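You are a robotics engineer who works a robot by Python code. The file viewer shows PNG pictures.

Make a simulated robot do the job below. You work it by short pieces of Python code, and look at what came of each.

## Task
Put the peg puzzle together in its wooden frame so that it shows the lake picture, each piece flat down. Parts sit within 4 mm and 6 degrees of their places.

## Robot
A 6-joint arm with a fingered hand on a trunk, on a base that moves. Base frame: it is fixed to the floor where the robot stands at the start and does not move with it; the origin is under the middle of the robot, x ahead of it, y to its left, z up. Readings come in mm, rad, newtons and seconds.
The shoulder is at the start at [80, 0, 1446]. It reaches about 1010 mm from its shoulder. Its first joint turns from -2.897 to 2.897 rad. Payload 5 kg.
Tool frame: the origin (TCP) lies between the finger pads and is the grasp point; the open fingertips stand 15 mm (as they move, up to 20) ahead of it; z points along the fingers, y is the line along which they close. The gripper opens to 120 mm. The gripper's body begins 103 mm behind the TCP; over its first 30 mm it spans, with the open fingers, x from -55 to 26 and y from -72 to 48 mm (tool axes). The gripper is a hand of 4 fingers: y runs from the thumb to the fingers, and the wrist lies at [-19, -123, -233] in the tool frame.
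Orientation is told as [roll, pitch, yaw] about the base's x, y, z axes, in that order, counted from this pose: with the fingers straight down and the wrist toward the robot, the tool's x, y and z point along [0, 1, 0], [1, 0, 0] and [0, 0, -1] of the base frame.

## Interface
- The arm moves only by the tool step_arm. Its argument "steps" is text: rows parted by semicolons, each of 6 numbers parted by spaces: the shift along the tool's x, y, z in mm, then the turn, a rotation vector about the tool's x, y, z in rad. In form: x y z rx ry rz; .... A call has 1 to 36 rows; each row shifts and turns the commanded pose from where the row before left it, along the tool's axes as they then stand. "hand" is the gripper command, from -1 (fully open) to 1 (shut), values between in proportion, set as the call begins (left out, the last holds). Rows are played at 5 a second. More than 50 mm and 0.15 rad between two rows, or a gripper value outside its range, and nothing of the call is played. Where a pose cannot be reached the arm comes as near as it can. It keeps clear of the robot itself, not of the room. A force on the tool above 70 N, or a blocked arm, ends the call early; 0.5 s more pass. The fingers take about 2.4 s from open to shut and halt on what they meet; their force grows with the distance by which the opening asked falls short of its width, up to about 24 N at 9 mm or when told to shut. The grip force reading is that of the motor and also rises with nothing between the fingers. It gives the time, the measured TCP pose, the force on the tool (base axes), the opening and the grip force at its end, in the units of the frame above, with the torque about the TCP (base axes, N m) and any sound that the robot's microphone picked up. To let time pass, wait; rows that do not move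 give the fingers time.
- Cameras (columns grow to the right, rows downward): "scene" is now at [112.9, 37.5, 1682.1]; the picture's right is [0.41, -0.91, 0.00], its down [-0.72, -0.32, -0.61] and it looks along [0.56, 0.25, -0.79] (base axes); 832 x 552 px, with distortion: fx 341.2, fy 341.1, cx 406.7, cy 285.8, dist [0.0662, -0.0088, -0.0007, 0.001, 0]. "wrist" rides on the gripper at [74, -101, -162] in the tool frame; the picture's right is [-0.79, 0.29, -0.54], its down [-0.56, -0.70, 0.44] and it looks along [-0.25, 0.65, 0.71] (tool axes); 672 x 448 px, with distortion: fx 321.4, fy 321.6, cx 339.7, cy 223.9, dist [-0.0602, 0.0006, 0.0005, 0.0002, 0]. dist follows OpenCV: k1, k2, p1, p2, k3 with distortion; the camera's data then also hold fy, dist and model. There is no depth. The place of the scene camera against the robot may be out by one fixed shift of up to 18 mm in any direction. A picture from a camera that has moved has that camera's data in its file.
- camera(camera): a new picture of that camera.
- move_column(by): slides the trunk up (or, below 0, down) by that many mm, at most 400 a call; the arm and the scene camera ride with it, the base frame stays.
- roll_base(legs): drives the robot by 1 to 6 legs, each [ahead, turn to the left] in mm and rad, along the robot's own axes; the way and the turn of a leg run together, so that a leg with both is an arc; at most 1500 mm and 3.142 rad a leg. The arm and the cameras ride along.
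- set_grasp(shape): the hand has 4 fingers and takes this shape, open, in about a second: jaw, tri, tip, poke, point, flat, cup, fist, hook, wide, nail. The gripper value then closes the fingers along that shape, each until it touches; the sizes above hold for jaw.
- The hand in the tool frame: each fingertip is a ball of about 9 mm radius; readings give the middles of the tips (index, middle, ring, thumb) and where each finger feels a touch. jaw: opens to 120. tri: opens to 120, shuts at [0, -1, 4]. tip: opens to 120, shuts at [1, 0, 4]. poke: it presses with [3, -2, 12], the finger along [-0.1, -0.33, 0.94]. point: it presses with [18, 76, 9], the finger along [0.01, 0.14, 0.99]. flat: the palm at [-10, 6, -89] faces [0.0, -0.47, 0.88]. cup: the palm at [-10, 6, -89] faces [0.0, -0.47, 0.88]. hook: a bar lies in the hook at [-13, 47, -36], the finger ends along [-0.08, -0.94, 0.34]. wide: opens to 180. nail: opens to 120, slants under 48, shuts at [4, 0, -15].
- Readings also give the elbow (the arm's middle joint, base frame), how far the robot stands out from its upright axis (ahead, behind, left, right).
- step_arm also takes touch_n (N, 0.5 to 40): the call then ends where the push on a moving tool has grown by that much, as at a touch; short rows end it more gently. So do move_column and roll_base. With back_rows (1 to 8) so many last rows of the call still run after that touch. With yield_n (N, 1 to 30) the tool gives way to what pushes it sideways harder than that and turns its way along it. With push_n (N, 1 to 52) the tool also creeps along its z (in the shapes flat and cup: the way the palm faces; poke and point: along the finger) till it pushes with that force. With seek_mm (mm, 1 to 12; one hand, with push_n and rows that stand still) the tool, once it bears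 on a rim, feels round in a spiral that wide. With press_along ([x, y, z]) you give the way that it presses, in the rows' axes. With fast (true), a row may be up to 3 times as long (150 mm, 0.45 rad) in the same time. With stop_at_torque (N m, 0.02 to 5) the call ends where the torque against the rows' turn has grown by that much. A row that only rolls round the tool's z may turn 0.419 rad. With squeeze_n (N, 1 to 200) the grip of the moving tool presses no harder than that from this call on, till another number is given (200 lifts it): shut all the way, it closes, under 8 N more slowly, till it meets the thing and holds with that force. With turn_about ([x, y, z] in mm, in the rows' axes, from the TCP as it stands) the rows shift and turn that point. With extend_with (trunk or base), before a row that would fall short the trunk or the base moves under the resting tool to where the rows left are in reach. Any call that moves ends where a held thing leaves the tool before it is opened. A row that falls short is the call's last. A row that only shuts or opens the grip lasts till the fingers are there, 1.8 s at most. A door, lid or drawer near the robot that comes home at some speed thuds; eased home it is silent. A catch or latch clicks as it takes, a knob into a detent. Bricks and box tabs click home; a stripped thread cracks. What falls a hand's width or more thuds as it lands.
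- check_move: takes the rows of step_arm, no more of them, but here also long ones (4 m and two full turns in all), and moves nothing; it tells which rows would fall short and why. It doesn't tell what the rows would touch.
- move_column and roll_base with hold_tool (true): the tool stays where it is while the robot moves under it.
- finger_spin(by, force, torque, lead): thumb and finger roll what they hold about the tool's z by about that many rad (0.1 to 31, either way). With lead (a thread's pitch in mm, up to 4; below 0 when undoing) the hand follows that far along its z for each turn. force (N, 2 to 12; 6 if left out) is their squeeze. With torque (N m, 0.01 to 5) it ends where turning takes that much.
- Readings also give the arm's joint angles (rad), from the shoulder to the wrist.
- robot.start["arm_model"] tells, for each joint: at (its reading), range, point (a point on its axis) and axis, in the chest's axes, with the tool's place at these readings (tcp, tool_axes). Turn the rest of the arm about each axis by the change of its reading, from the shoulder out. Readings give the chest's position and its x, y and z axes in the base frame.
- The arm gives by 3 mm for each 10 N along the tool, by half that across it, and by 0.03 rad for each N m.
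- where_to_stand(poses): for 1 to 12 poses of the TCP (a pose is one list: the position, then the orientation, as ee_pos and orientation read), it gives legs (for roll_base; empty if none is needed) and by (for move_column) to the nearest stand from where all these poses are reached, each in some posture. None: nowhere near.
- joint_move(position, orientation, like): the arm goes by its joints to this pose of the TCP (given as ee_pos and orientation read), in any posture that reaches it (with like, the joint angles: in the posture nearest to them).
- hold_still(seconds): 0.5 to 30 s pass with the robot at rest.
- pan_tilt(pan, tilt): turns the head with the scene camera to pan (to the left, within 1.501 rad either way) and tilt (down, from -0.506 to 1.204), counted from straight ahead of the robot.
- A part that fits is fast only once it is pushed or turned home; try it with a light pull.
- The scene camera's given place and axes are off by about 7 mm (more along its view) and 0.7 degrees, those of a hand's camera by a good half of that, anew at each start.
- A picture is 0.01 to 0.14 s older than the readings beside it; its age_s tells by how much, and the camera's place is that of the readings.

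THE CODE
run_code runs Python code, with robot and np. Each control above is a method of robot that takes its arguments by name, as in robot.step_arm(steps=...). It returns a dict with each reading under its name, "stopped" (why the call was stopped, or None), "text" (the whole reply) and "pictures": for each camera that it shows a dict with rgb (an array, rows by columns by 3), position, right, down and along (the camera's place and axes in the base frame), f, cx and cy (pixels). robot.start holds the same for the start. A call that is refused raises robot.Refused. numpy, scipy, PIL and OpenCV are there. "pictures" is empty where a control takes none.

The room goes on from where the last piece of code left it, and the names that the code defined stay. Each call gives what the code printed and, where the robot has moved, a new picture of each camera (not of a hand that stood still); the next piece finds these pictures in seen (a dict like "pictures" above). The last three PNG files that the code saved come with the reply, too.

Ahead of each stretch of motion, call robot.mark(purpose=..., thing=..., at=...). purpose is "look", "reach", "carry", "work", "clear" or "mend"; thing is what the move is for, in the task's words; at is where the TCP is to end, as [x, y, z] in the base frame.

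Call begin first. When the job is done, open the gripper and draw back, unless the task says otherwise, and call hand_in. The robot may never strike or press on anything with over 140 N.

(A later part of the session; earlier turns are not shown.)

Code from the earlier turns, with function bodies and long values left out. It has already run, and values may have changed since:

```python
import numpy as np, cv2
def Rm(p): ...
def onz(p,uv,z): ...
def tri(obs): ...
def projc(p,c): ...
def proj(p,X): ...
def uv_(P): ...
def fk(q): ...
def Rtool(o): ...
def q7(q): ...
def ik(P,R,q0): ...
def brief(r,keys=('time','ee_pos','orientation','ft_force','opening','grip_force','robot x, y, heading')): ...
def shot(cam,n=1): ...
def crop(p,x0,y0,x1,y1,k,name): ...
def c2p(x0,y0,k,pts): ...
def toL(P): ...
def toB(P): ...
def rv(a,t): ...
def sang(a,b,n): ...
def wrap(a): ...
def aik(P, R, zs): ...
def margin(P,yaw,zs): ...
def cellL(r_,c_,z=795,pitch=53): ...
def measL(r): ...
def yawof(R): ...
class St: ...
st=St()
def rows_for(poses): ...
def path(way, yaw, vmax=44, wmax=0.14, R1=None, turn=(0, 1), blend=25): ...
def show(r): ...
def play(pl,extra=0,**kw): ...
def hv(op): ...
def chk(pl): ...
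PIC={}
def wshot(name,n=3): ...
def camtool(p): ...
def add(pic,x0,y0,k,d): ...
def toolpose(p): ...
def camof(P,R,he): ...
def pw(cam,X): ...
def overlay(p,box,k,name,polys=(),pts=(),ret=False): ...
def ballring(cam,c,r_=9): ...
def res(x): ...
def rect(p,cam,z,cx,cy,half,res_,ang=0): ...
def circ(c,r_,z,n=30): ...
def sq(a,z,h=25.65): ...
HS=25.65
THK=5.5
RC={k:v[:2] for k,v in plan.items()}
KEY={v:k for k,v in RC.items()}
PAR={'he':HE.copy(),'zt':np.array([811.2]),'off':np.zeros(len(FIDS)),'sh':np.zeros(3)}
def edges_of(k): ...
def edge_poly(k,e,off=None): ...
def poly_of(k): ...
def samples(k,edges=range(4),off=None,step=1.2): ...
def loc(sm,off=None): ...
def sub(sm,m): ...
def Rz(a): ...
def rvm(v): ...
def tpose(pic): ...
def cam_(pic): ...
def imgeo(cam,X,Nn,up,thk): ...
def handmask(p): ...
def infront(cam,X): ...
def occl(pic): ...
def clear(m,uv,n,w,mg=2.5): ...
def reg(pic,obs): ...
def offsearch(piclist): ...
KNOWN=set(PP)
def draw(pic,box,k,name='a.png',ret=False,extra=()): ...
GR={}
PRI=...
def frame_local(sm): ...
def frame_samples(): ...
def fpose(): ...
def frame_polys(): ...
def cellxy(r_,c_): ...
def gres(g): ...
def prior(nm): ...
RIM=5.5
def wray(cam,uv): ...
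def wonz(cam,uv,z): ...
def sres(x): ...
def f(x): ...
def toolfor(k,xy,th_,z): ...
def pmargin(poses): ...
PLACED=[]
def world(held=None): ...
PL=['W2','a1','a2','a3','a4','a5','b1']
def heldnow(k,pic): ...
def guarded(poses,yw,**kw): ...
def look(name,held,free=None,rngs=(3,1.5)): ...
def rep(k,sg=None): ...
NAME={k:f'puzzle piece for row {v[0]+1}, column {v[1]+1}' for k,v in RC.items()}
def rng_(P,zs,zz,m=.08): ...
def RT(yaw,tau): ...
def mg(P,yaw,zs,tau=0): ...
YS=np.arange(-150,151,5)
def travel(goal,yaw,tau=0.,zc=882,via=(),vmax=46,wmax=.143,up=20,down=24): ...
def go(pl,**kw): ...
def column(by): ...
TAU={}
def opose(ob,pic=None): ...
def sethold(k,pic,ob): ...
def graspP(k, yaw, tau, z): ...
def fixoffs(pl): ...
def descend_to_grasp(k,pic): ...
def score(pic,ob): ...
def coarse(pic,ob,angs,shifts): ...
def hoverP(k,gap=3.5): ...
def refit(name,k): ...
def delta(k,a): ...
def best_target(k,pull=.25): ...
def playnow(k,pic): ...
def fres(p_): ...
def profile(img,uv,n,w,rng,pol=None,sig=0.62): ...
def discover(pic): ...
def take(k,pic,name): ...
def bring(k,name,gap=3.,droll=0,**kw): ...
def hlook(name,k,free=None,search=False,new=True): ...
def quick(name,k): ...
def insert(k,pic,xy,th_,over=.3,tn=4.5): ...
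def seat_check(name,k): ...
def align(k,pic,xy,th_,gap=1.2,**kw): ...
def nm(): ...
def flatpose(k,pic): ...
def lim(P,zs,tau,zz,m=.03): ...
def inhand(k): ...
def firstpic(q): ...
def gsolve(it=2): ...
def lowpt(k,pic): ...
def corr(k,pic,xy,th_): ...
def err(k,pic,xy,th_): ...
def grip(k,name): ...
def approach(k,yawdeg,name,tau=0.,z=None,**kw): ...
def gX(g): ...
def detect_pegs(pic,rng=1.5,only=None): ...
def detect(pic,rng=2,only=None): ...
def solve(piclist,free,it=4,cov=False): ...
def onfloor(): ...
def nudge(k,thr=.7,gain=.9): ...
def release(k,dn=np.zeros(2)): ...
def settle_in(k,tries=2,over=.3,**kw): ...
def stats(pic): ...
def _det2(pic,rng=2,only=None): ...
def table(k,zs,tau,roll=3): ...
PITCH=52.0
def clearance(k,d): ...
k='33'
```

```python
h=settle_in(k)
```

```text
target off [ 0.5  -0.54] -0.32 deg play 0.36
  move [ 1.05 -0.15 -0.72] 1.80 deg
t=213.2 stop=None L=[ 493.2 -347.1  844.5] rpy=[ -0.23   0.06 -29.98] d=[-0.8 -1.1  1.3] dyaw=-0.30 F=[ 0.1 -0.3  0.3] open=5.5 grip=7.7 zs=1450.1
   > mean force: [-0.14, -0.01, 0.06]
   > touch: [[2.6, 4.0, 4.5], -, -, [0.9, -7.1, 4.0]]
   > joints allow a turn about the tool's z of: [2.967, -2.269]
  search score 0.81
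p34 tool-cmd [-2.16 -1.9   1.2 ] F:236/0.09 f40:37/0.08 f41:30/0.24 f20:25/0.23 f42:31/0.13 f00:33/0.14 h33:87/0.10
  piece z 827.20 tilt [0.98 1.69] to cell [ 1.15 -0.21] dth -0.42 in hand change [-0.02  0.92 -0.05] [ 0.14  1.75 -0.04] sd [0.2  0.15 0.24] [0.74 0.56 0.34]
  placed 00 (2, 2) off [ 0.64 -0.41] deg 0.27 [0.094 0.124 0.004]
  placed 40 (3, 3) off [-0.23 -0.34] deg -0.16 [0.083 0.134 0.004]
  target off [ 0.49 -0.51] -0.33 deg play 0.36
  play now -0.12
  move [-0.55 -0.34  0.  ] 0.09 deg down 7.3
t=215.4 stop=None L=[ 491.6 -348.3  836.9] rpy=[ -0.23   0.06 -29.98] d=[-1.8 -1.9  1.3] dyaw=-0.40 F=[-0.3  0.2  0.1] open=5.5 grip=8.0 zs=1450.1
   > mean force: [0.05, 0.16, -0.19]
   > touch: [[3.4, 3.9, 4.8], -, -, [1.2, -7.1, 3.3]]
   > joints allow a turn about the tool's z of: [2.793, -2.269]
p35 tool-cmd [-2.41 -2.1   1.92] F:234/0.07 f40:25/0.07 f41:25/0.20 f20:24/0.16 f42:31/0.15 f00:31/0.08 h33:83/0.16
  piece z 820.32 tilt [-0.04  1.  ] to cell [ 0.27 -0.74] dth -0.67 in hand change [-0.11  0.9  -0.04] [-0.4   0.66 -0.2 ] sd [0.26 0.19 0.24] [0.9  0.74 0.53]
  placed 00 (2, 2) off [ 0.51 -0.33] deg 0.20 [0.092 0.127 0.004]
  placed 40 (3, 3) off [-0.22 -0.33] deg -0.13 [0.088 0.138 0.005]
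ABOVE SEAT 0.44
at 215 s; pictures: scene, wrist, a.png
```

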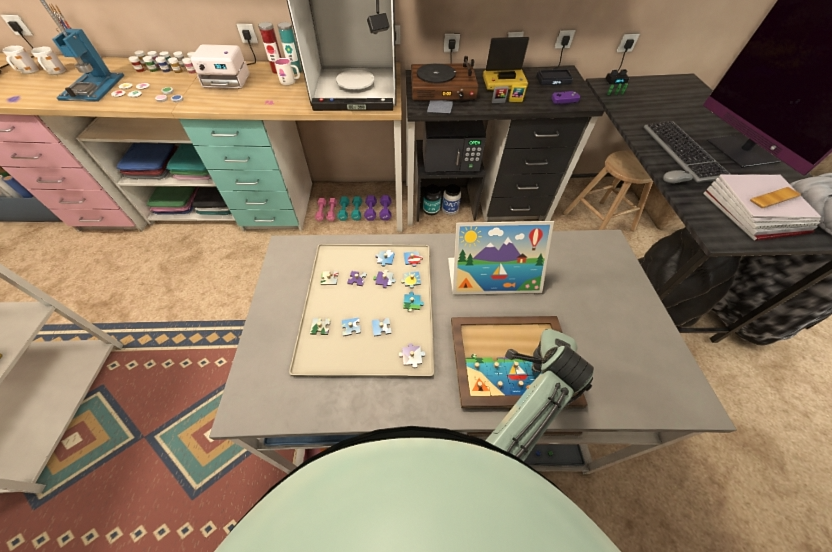

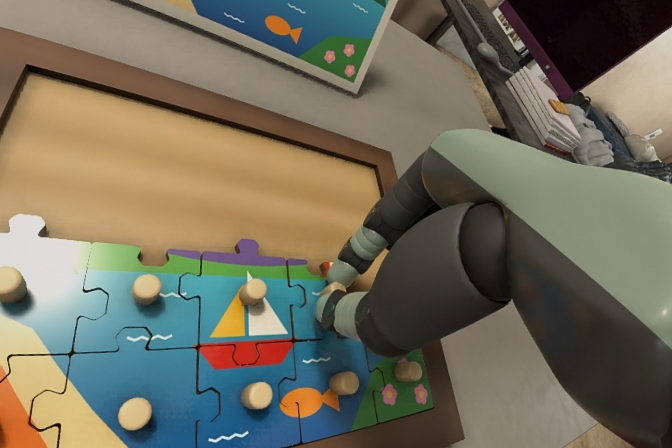

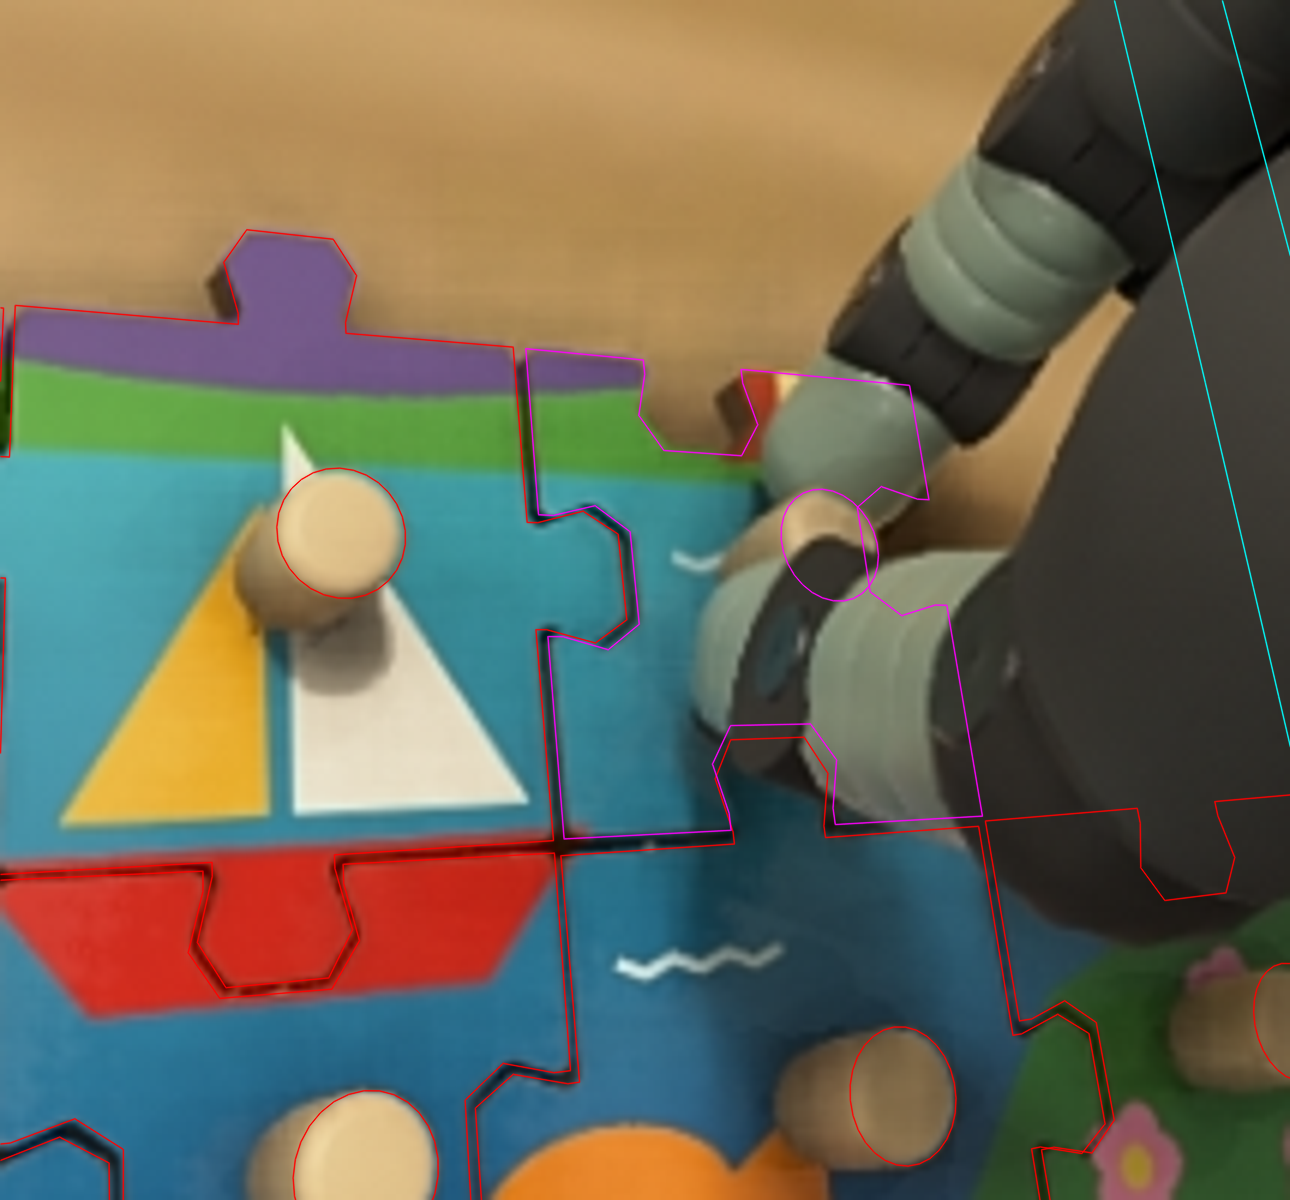

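```python
release(k,nudge(k));sg=gsolve();GZ=PAR['zt'][0]+16.1
BIAS=np.array([2.2,1.2,-1.2])
k='23';approach(k,64,nm(),zc=876);take(k,PL[-1],nm())
xy,th_=bring(k,nm(),gap=2.5);draw(PL[-1],(200,200,415,400),6)
```

```text
seated off [ 0.27 -0.74] h 0.44 
t=215.9 stop=None L=[ 492.1 -348.2  837.8] rpy=[ -0.23   0.   -30.09] d=[-1.  -2.5  2.5] dyaw=-0.51 F=[-0.9  0.1  0.4] open=5.5 grip=8.2 zs=1450.2
   > touch: [[2.8, 3.8, 6.2], -, -, [0.5, -7.1, 4.0]]
   > joints allow a turn about the tool's z of: [2.967, -2.269]
t=217.5 stop=None L=[ 492.2 -348.3  837.7] rpy=[ -0.29   0.   -29.46] d=[-0.9 -2.6  2.4] dyaw=0.12 F=[-0.   0.5 -0.4] open=25.9 grip=0.0 zs=1450.1
   > mean force: [-0.08, 0.17, 0.16]
   > joints allow a turn about the tool's z of: [2.967, -2.269]
p36 F:233/0.08 f40:16/0.12 f41:28/0.18 f20:24/0.12 f42:31/0.08 f00:31/0.08 f33:24/0.12
  placed 33 (2, 3) off [0.27 0.17] deg -1.01 [0.136 0.19  0.008]
  placed 00 (2, 2) off [ 0.53 -0.15] deg 0.00 
  placed 40 (3, 3) off [-0.15 -0.23] deg 0.02 
he [-0.348 -1.395  2.003] [-0.036  0.358  0.366] zt [810.924] F [ 515.904 -293.215    0.008] [104.305 130.14   24.516] [819.794 819.917]
 placed: (3, 0):(-0.43,0.46,-0.49) (3, 1):(-0.12,0.06,0.27) (3, 2):(0.46,-0.15,-0.68) (3, 3):(-0.02,-0.04,0.43) (3, 4):(0.38,-0.76,0.23) (2, 0):(-0.21,-0.17,-0.66) (2, 1):(-0.10,-0.07,0.31) (2, 2):(0.54,0.13,-0.34) (2, 3):(0.26,0.34,-1.26)
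rows 16 margin 0.30 
t=221.2 stop=None L=[708.1 -23.  832.8] rpy=[ 0.    0.29 63.77] d=[-1.5 -2.6  2.1] dyaw=-0.23 F=[-0.3 -0.2  1.3] open=25.8 grip=0.1 zs=1450.1
   > mean force: [-0.39, -0.26, -0.17]
   > joints allow a turn about the tool's z of: [2.793, -0.175]
p37 tool [707.17 -22.96 831.76] minus cmd [-2.45 -2.58  1.03] t03:45/0.32 t10:101/0.18 t11:98/0.14 t12:9/0.15 t23:59/0.12 t30:83/0.12 t31:105/0.15 t32:116/0.10 t43:49/0.14
to go [ 1.89  1.73 -4.69]
corr [ 1.89  1.73 -4.69]
t=221.9 stop=None L=[709.3 -20.8 827.8] rpy=[ 0.11  0.4  63.88] d=[-2.2 -2.1  1.8] dyaw=-0.12 F=[-0.3  0.4 -0.1] open=25.8 grip=0.0 zs=1450.1
   > joints allow a turn about the tool's z of: [2.793, -0.175]
t=223.6 stop=None L=[708.9 -20.6 827.8] rpy=[ 0.11  0.4  63.88] d=[-2.6 -2.   1.8] dyaw=-0.12 F=[ 0.4  0.2 -1.1] open=9.1 grip=7.9 zs=1450.1
   > mean force: [0.14, -0.2, 0.31]
   > touch: [[1.3, 4.4, 6.0], -, -, [0.2, -6.1, 2.6]]
   > joints allow a turn about the tool's z of: [2.793, -0.175]
p38 score 0.81 t03:47/0.23 t10:103/0.21 t11:95/0.13 t30:69/0.11 t31:103/0.14 t32:117/0.09 t43:45/0.16 t23b:60/0.16 | moved [0.36 1.57] 3.3 deg in hand [ -0.269   1.103 -16.61   -0.001  -0.006   1.991] sd [0.057 0.074 0.114]
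rows 26 margin 0.32 
t=229.6 stop=None L=[ 489.1 -395.4  846.2] rpy=[  -0.06    0.11 -113.86] d=[-2.7  0.6  2.9] dyaw=-0.21 F=[-0.3  0.1  0.6] open=9.7 grip=8.1 zs=1450.1
   > mean force: [0.07, 0.31, -0.51]
   > touch: [[0.4, 4.8, 5.5], -, -, [0.1, -6.2, 3.6]]
   > joints allow a turn about the tool's z of: [1.047, -3.142]
  search score 0.79
p39 tool-cmd [-3.46 -1.1   1.79] F:139/0.11 f22:7/0.04 f40:15/0.13 f33:38/0.16 h23:90/0.10
  piece z 828.57 tilt [ 0.14 -0.3 ] to cell [-1.1   0.45] dth -2.06 in hand change [-0.34  0.03  0.07] [ 0.37  0.41 -1.83] sd [0.19 0.18 0.23] [0.74 0.5  0.32]
  placed 33 (2, 3) off [0.27 0.44] deg -1.24 [0.117 0.123 0.004]
  placed 41 (3, 4) off [ 0.38 -0.75] deg 0.23 [0.2   0.2   0.006]
  target off [ 0.21 -0.14] 0.56 deg play 0.16
  play now -2.27
at 230 s; pictures: scene, wrist, b.png, c.png, a.png
```

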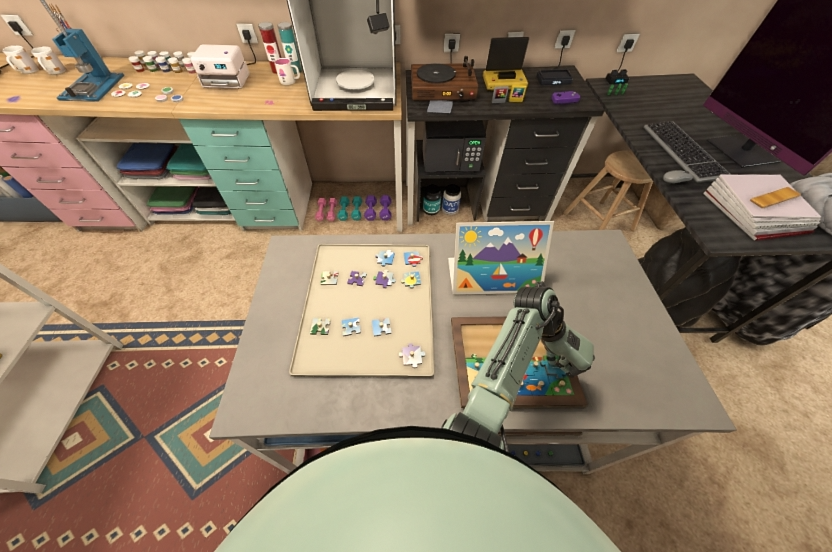

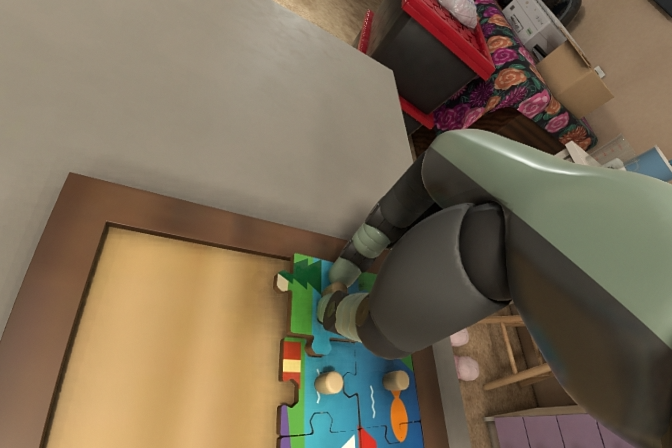

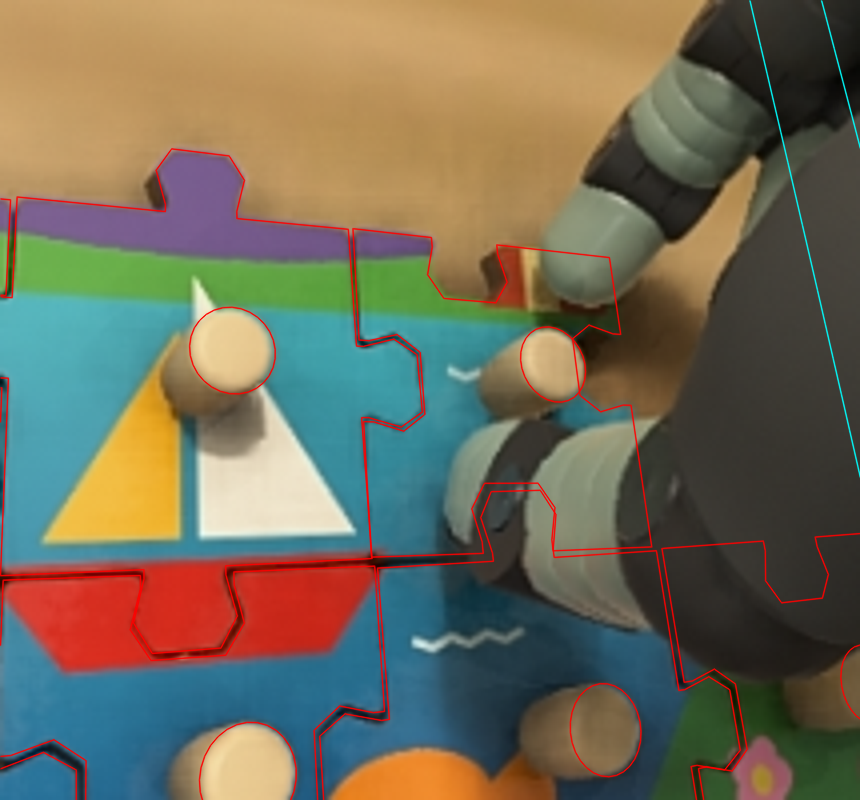

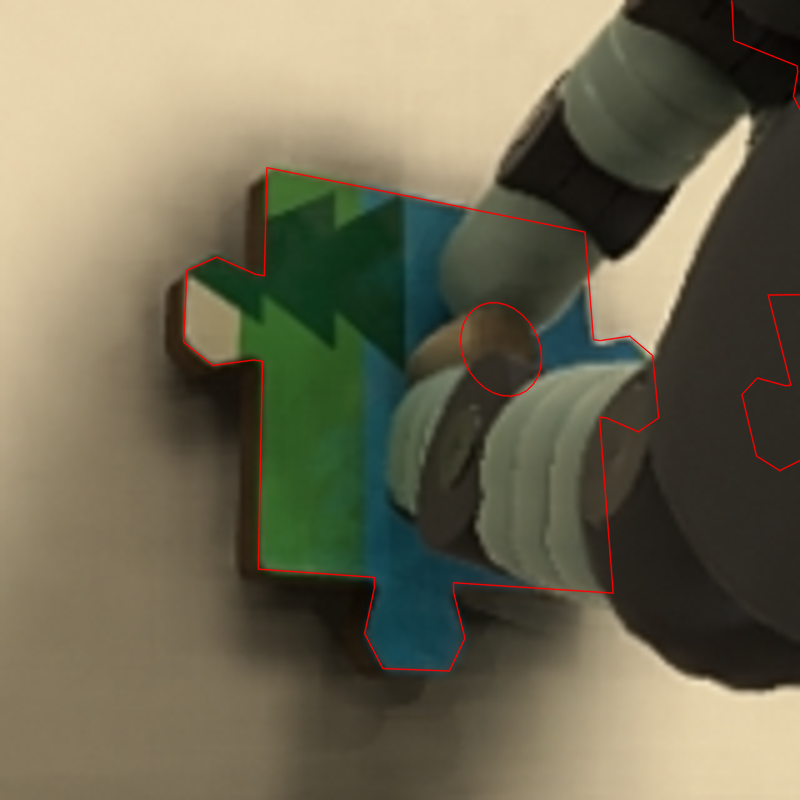

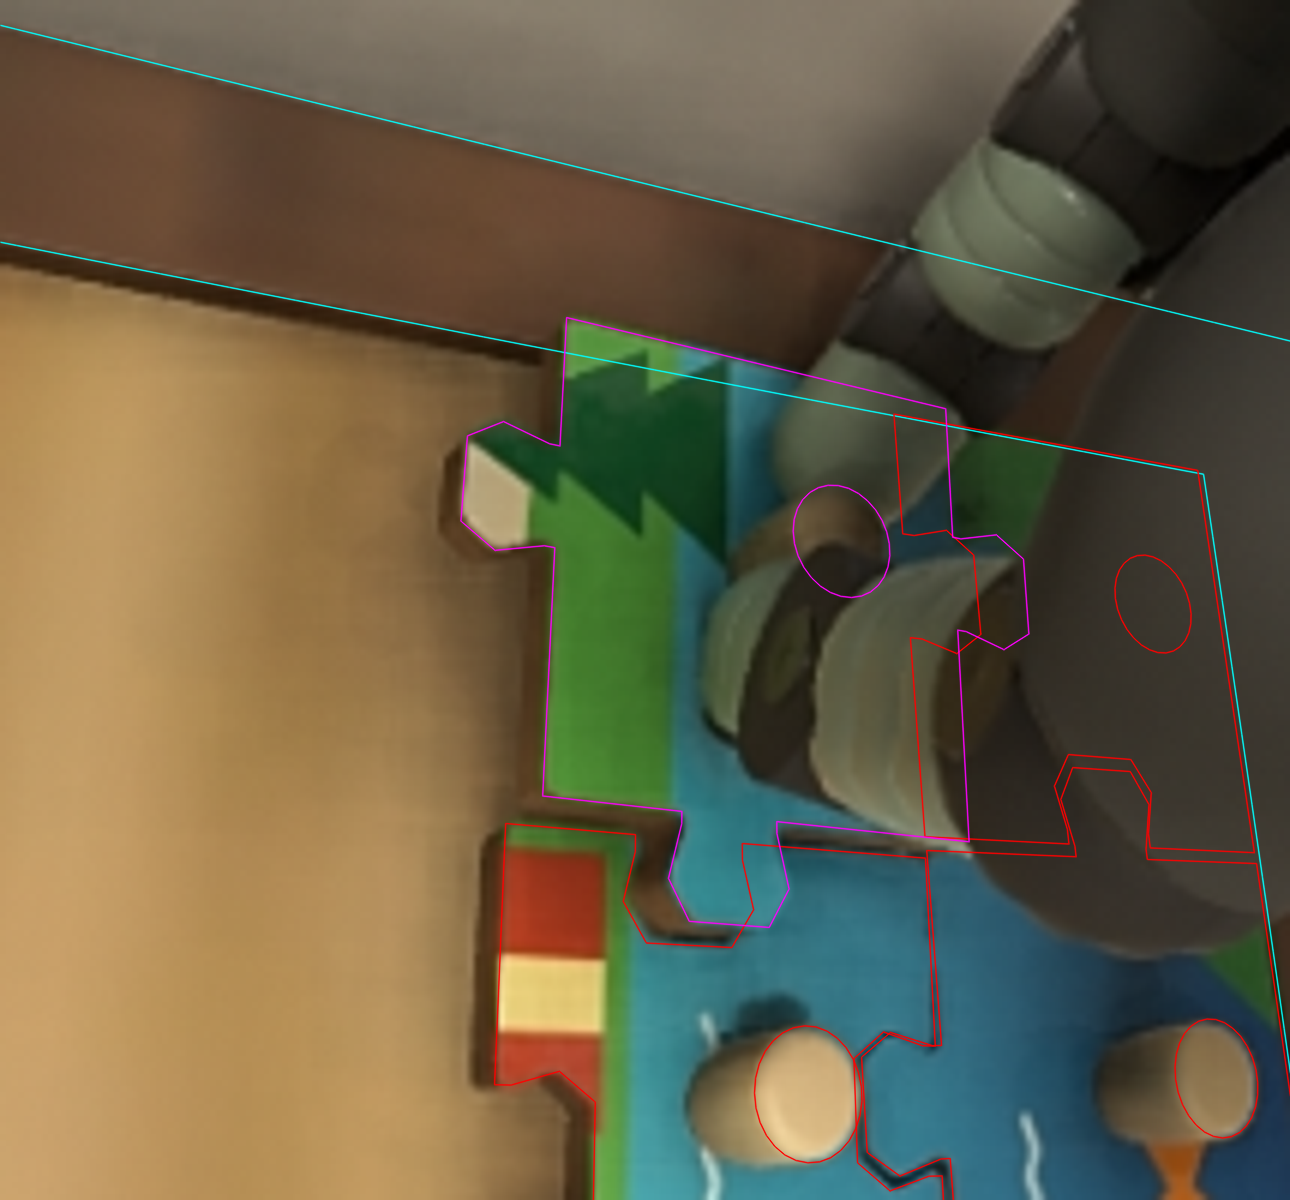

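```python
PAR['f41'][1]+=.15;PRI['f41']=(PAR['f41'].copy(),PRI['f41'][1])
h=settle_in(k)
```

```text
target off [ 0.2 -0.1] 0.51 deg play 0.22
  move [ 1.29 -0.61 -1.71] 2.58 deg
t=230.5 stop=None L=[ 490.4 -398.5  844.8] rpy=[  -0.17    0.06 -111.45] d=[-2.7 -1.8  3.2] dyaw=-0.38 F=[-0.2 -0.3  0.3] open=9.7 grip=7.5 zs=1450.1
   > mean force: [-0.02, -0.18, -0.3]
   > touch: [[0.8, 5.0, 4.1], -, -, [0.7, -6.5, 2.8]]
   > joints allow a turn about the tool's z of: [1.047, -3.142]
  search score 0.82
p40 tool-cmd [-3.43 -1.32  2.24] F:137/0.10 f22:5/0.09 f40:17/0.11 f33:43/0.12 h23:90/0.10
  piece z 827.32 tilt [ 0.08 -0.23] to cell [ 0.19 -0.33] dth 0.42 in hand change [-0.36  0.02  0.07] [ 0.38  0.39 -0.01] sd [0.19 0.18 0.24] [0.74 0.5  0.32]
  placed 33 (2, 3) off [0.36 0.43] deg -1.24 [0.115 0.116 0.004]
  placed 41 (3, 4) off [ 0.38 -0.6 ] deg 0.23 [0.2   0.2   0.006]
  target off [ 0.22 -0.12] 0.47 deg play 0.22
  play now 0.03
  move [0.02 0.21 0.  ] 0.06 deg down 7.4
t=232.7 stop=None L=[ 490.6 -396.6  836.7] rpy=[  -0.06    0.06 -111.45] d=[-2.5 -0.2  2.8] dyaw=-0.43 F=[0.3 0.4 0.8] open=9.7 grip=8.0 zs=1450.1
   > mean force: [-0.1, 0.18, 0.16]
   > touch: [[1.3, 4.9, 4.7], -, -, [0.8, -6.4, 2.4]]
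   > joints allow a turn about the tool's z of: [1.047, -3.142]
p41 tool-cmd [-3.48 -1.26  2.14] F:136/0.11 f22:5/0.09 f40:18/0.12 f33:31/0.28 h23:88/0.13
  piece z 819.49 tilt [-0.27 -0.09] to cell [ 0.17 -0.18] dth 0.78 in hand change [-0.26  0.05  0.04] [0.31 0.06 0.33] sd [0.26 0.19 0.24] [0.93 0.67 0.4 ]
  placed 33 (2, 3) off [0.59 0.63] deg -0.68 [0.117 0.125 0.004]
  placed 41 (3, 4) off [ 0.38 -0.6 ] deg 0.23 [0.2   0.2   0.006]
ABOVE SEAT -0.43
at 233 s; pictures: scene, wrist, a.png
```

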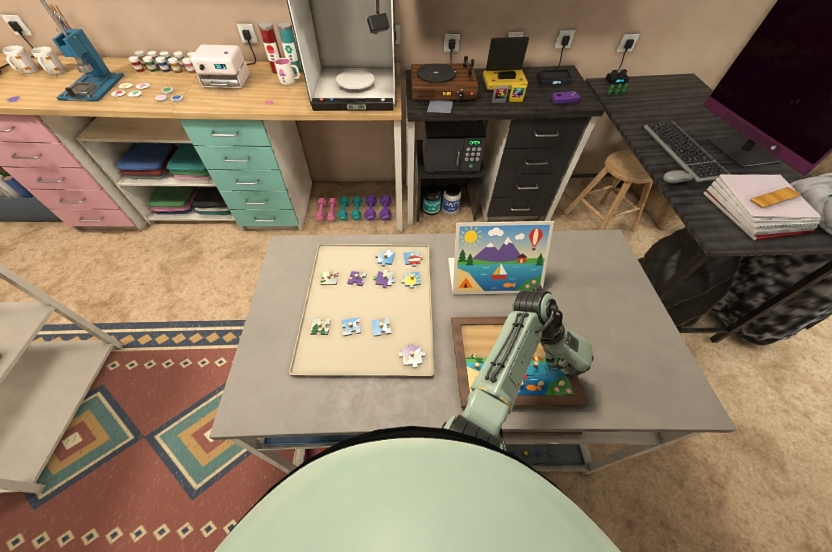

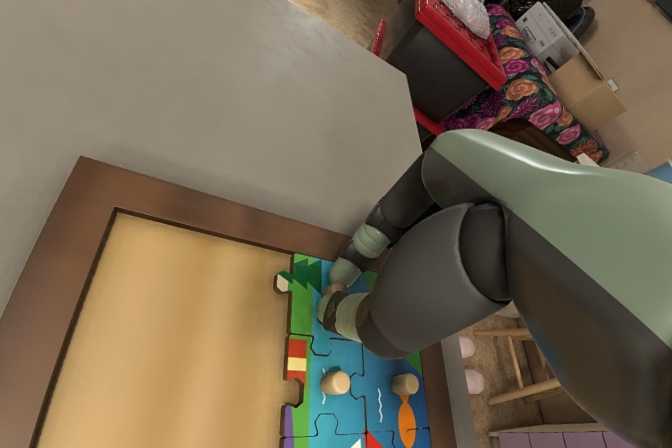

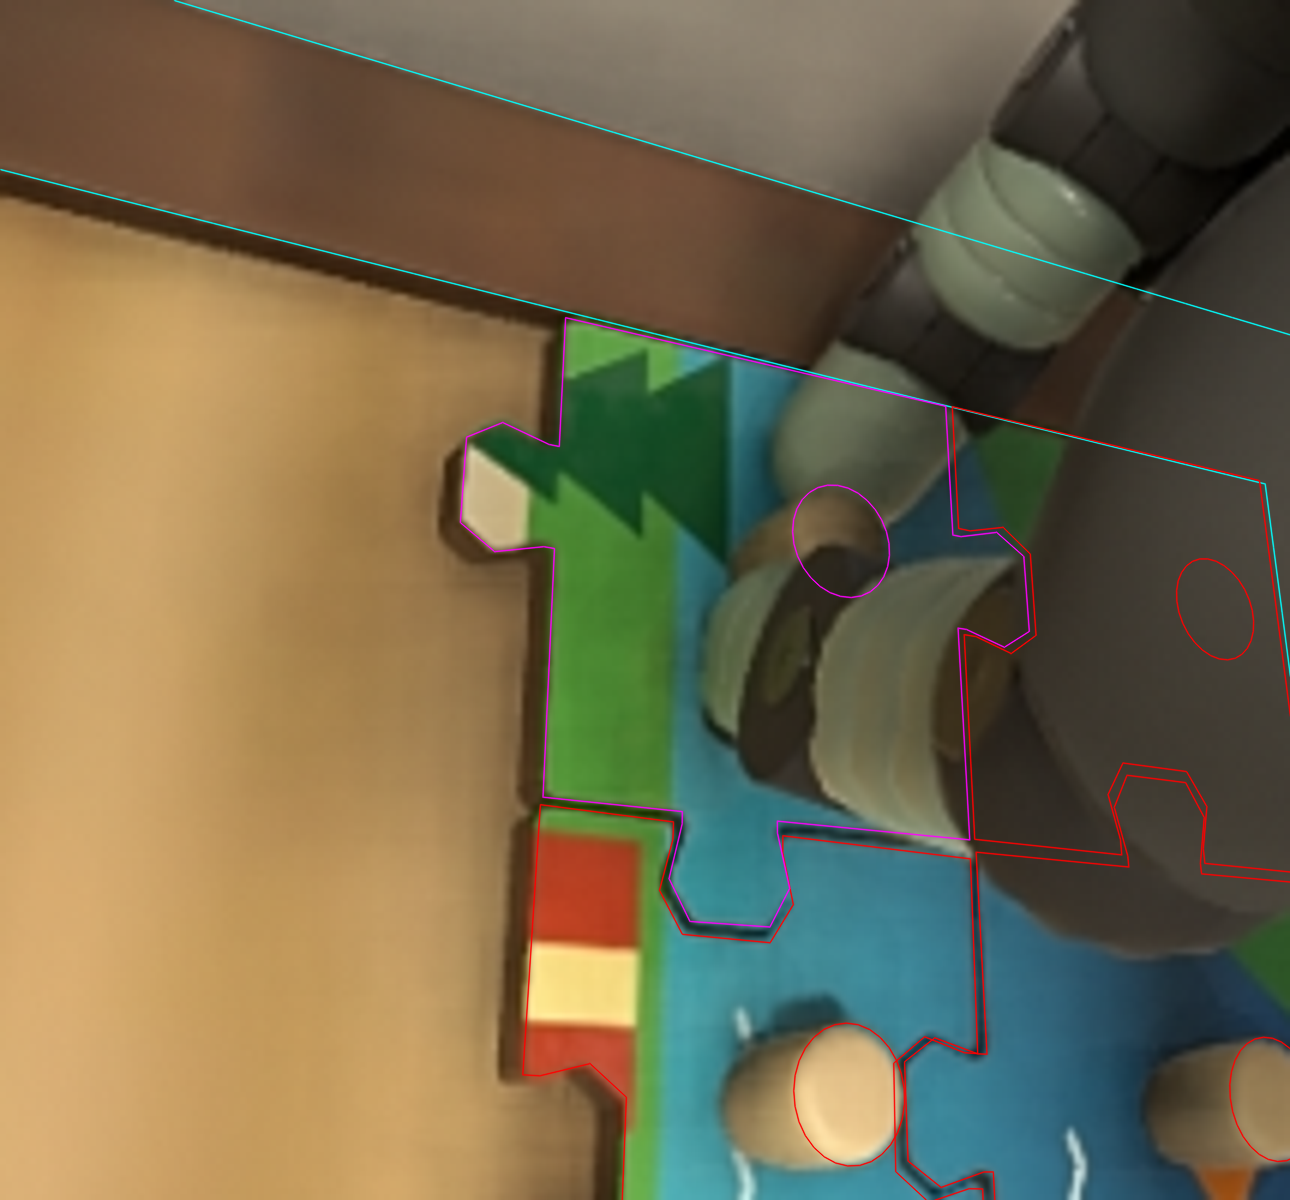

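```python
def approach(k,yawdeg,name,tau=0.,z=None,**kw):
    yw=np.radians(yawdeg);TAU[k]=np.radians(tau);z=z or GZ+4.5
    robot.mark(purpose="reach",thing=NAME[k],at=toB(graspP(k,yw,TAU[k],GZ)).tolist())
    go(travel(graspP(k,yw,TAU[k],z)+[1.1,2.,-1.],yw,TAU[k],**kw),extra=2)
    look(name,None,rngs=(4,2));detect(name,1.5);solve([name],['c'+name,'t'+k])
    d=graspP(k,st.yaw,TAU[k],GZ)-tpose(name)[0];print('to go',d.round(2));assert np.linalg.norm(d[:2])<4
BIAS=np.array([2.4,1.4,-1.6])
release(k,nudge(k,.85,.55));sg=gsolve()
k='30';approach(k,-25,nm(),zc=876);take(k,PL[-1],nm())
xy,th_=bring(k,nm(),gap=2.5);h=settle_in(k)
```

```text
seated off [ 0.42 -0.01] h -0.43 on floor
t=234.6 stop=None L=[ 490.5 -396.6  836.6] rpy=[  -0.17    0.06 -111.45] d=[-2.6 -0.2  2.7] dyaw=-0.43 F=[ 0.7 -0.1 -0.2] open=26.2 grip=0.1 zs=1450.1
   > mean force: [-0.15, -0.17, 0.32]
   > joints allow a turn about the tool's z of: [1.047, -3.142]
p42 F:134/0.10 f22:5/0.04 f40:18/0.10 f33:31/0.19 f23:46/0.10
  placed 23 (2, 4) off [0.27 0.14] deg 0.70 [0.135 0.176 0.005]
  placed 33 (2, 3) off [0.65 0.68] deg -0.55 
  placed 41 (3, 4) off [ 0.38 -0.6 ] deg 0.23 
he [-0.339 -1.348  1.956] [-0.042  0.36   0.372] zt [810.998] F [ 516.018 -293.223    0.008] [104.312 130.145  24.53 ] [819.863 819.996]
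 placed: (3, 0):(-0.44,0.48,-0.49) (3, 1):(-0.13,0.08,0.27) (3, 2):(0.44,-0.12,-0.69) (3, 3):(-0.02,0.30,0.64) (3, 4):(0.25,-0.59,0.22) (2, 0):(-0.22,-0.15,-0.65) (2, 1):(-0.11,-0.05,0.31) (2, 2):(0.52,0.21,-0.41) (2, 3):(0.64,0.77,-0.47) (2, 4):(0.22,0.21,0.64)
rows 21 margin 0.38 
t=239.3 stop=None L=[627.8 248.8 829.6] rpy=[ -0.06  -0.11 -25.39] d=[ 1.6 -1.8 -0.9] dyaw=-0.39 F=[ 0.6 -0.4  0.6] open=26.0 grip=0.1 zs=1450.1
   > mean force: [-0.45, 0.12, -0.64]
   > joints allow a turn about the tool's z of: [1.047, -2.443]
p43 tool [626.41 247.72 831.22] minus cmd [ 0.22 -2.87  0.69] t02:71/0.11 t10:104/0.10 t11:94/0.11 t30:57/0.12 t32:48/0.13 t43:73/0.12
to go [-1.29  0.86 -4.19]
corr [-1.29  0.86 -4.19]
t=240.2 stop=None L=[624.1 250.4 827.5] rpy=[ -0.06  -0.11 -25.39] d=[-0.8 -1.   1.2] dyaw=-0.39 F=[ 0.6 -0.2 -0.2] open=26.0 grip=0.1 zs=1450.1
   > joints allow a turn about the tool's z of: [1.047, -2.443]
t=241.9 stop=None L=[624.1 250.4 827.7] rpy=[ -0.    -0.11 -25.39] d=[-0.8 -1.   1.4] dyaw=-0.39 F=[-0.4  1.  -0.4] open=8.5 grip=7.9 zs=1450.1
   > mean force: [-0.2, -0.09, 0.32]
   > touch: [[0.6, 2.5, 5.6], -, -, [-1.3, -7.5, 2.5]]
   > joints allow a turn about the tool's z of: [1.047, -2.443]
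p44 score 0.80 t02:72/0.14 t10:103/0.11 t11:91/0.10 t32:48/0.08 t43:58/0.13 t30b:47/0.09 | moved [-1.87 -0.21] 1.7 deg in hand [ -2.299  -0.288 -16.327   0.001   0.001   0.433] sd [0.188 0.13  0.147]
rows 16 margin 0.58 
t=245.8 stop=None L=[ 544.4 -190.3  844.8] rpy=[ -0.11   0.06 -24.65] d=[-1.4 -1.9  2.1] dyaw=-0.29 F=[ 0.5 -0.2 -0.2] open=8.4 grip=7.9 zs=1450.1
   > mean force: [0.12, -0.07, 0.2]
   > touch: [[2.1, 3.1, 4.7], -, -, [0.8, -8.2, 3.3]]
   > joints allow a turn about the tool's z of: [1.92, -2.618]
  search score 0.82
p45 tool-cmd [-2.09 -1.77  1.29] t13:39/0.11 t43:53/0.19 F:172/0.09 f41:11/0.14 f20:36/0.08 f33:28/0.26 f23:50/0.15 h30:72/0.09
  piece z 827.63 tilt [0.19 1.73] to cell [0.65 0.43] dth -2.40 in hand change [-0.01  0.92 -0.06] [-0.36  1.57 -2.16] sd [0.23 0.17 0.24] [0.85 0.67 0.36]
  placed 20 (2, 0) off [-0.29 -0.14] deg -0.51 [0.108 0.095 0.004]
  target off [ 0.01 -0.34] 0.13 deg play 0.44
  play now -1.38
  target off [ 0.01 -0.34] 0.13 deg play 0.44
  move [-0.48 -0.69 -0.04] 2.53 deg
t=246.7 stop=None L=[ 543.1 -191.3  844.5] rpy=[ -0.34  -0.06 -22.41] d=[-2.2 -2.3  1.8] dyaw=-0.58 F=[-0.3  0.2  0.1] open=8.4 grip=8.0 zs=1450.1
   > mean force: [0.43, -0.34, -0.04]
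   > touch: [[1.8, 3.4, 4.9], -, -, [0.1, -8.0, 3.4]]
   > joints allow a turn about the tool's z of: [2.094, -2.443]
  search score 0.84
p46 tool-cmd [-2.45 -2.22  1.75] t13:41/0.09 t43:54/0.14 F:186/0.10 f41:11/0.21 f20:29/0.11 f33:31/0.18 f23:49/0.17 h30:70/0.10
  piece z 828.04 tilt [0.11 1.76] to cell [-0.25 -0.81] dth -0.21 in hand change [-0.02  0.92 -0.07] [-0.36  1.6  -0.05] sd [0.24 0.17 0.24] [0.87 0.69 0.36]
  placed 20 (2, 0) off [-0.29 -0.12] deg -0.51 [0.128 0.093 0.005]
  target off [ 0.01 -0.32] 0.12 deg play 0.44
  play now 0.22
  move [0.37 0.49 0.  ] 0.33 deg down 8.0
t=248.9 stop=None L=[ 544.2 -190.4  837.6] rpy=[ -0.29   0.   -22.01] d=[-1.5 -1.9  3.3] dyaw=-0.51 F=[ 0.2 -0.6  1. ] open=8.4 grip=8.2 zs=1450.1
   > mean force: [-0.1, -0.39, 0.79]
   > touch: [[2.5, 3.5, 5.0], -, -, [0.6, -8.4, 2.9]]
   > joints allow a turn about the tool's z of: [2.094, -2.967]
p47 tool-cmd [-2.48 -2.2   2.18] t13:29/0.12 t43:53/0.15 F:159/0.08 f41:11/0.27 f20:27/0.12 f00:5/0.10 f33:31/0.28 f23:48/0.14 h30:66/0.09
  piece z 820.18 tilt [-0.28  0.43] to cell [ 0.34 -0.38] dth -0.19 in hand change [ 0.24  0.97 -0.01] [-0.22  0.28 -0.47] sd [0.3  0.22 0.24] [1.01 0.91 0.63]
  placed 20 (2, 0) off [-0.26 -0.02] deg -0.37 [0.12  0.092 0.004]
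ABOVE SEAT 0.18
at 249 s; pictures: scene, wrist, b.png, c.png, a.png
```

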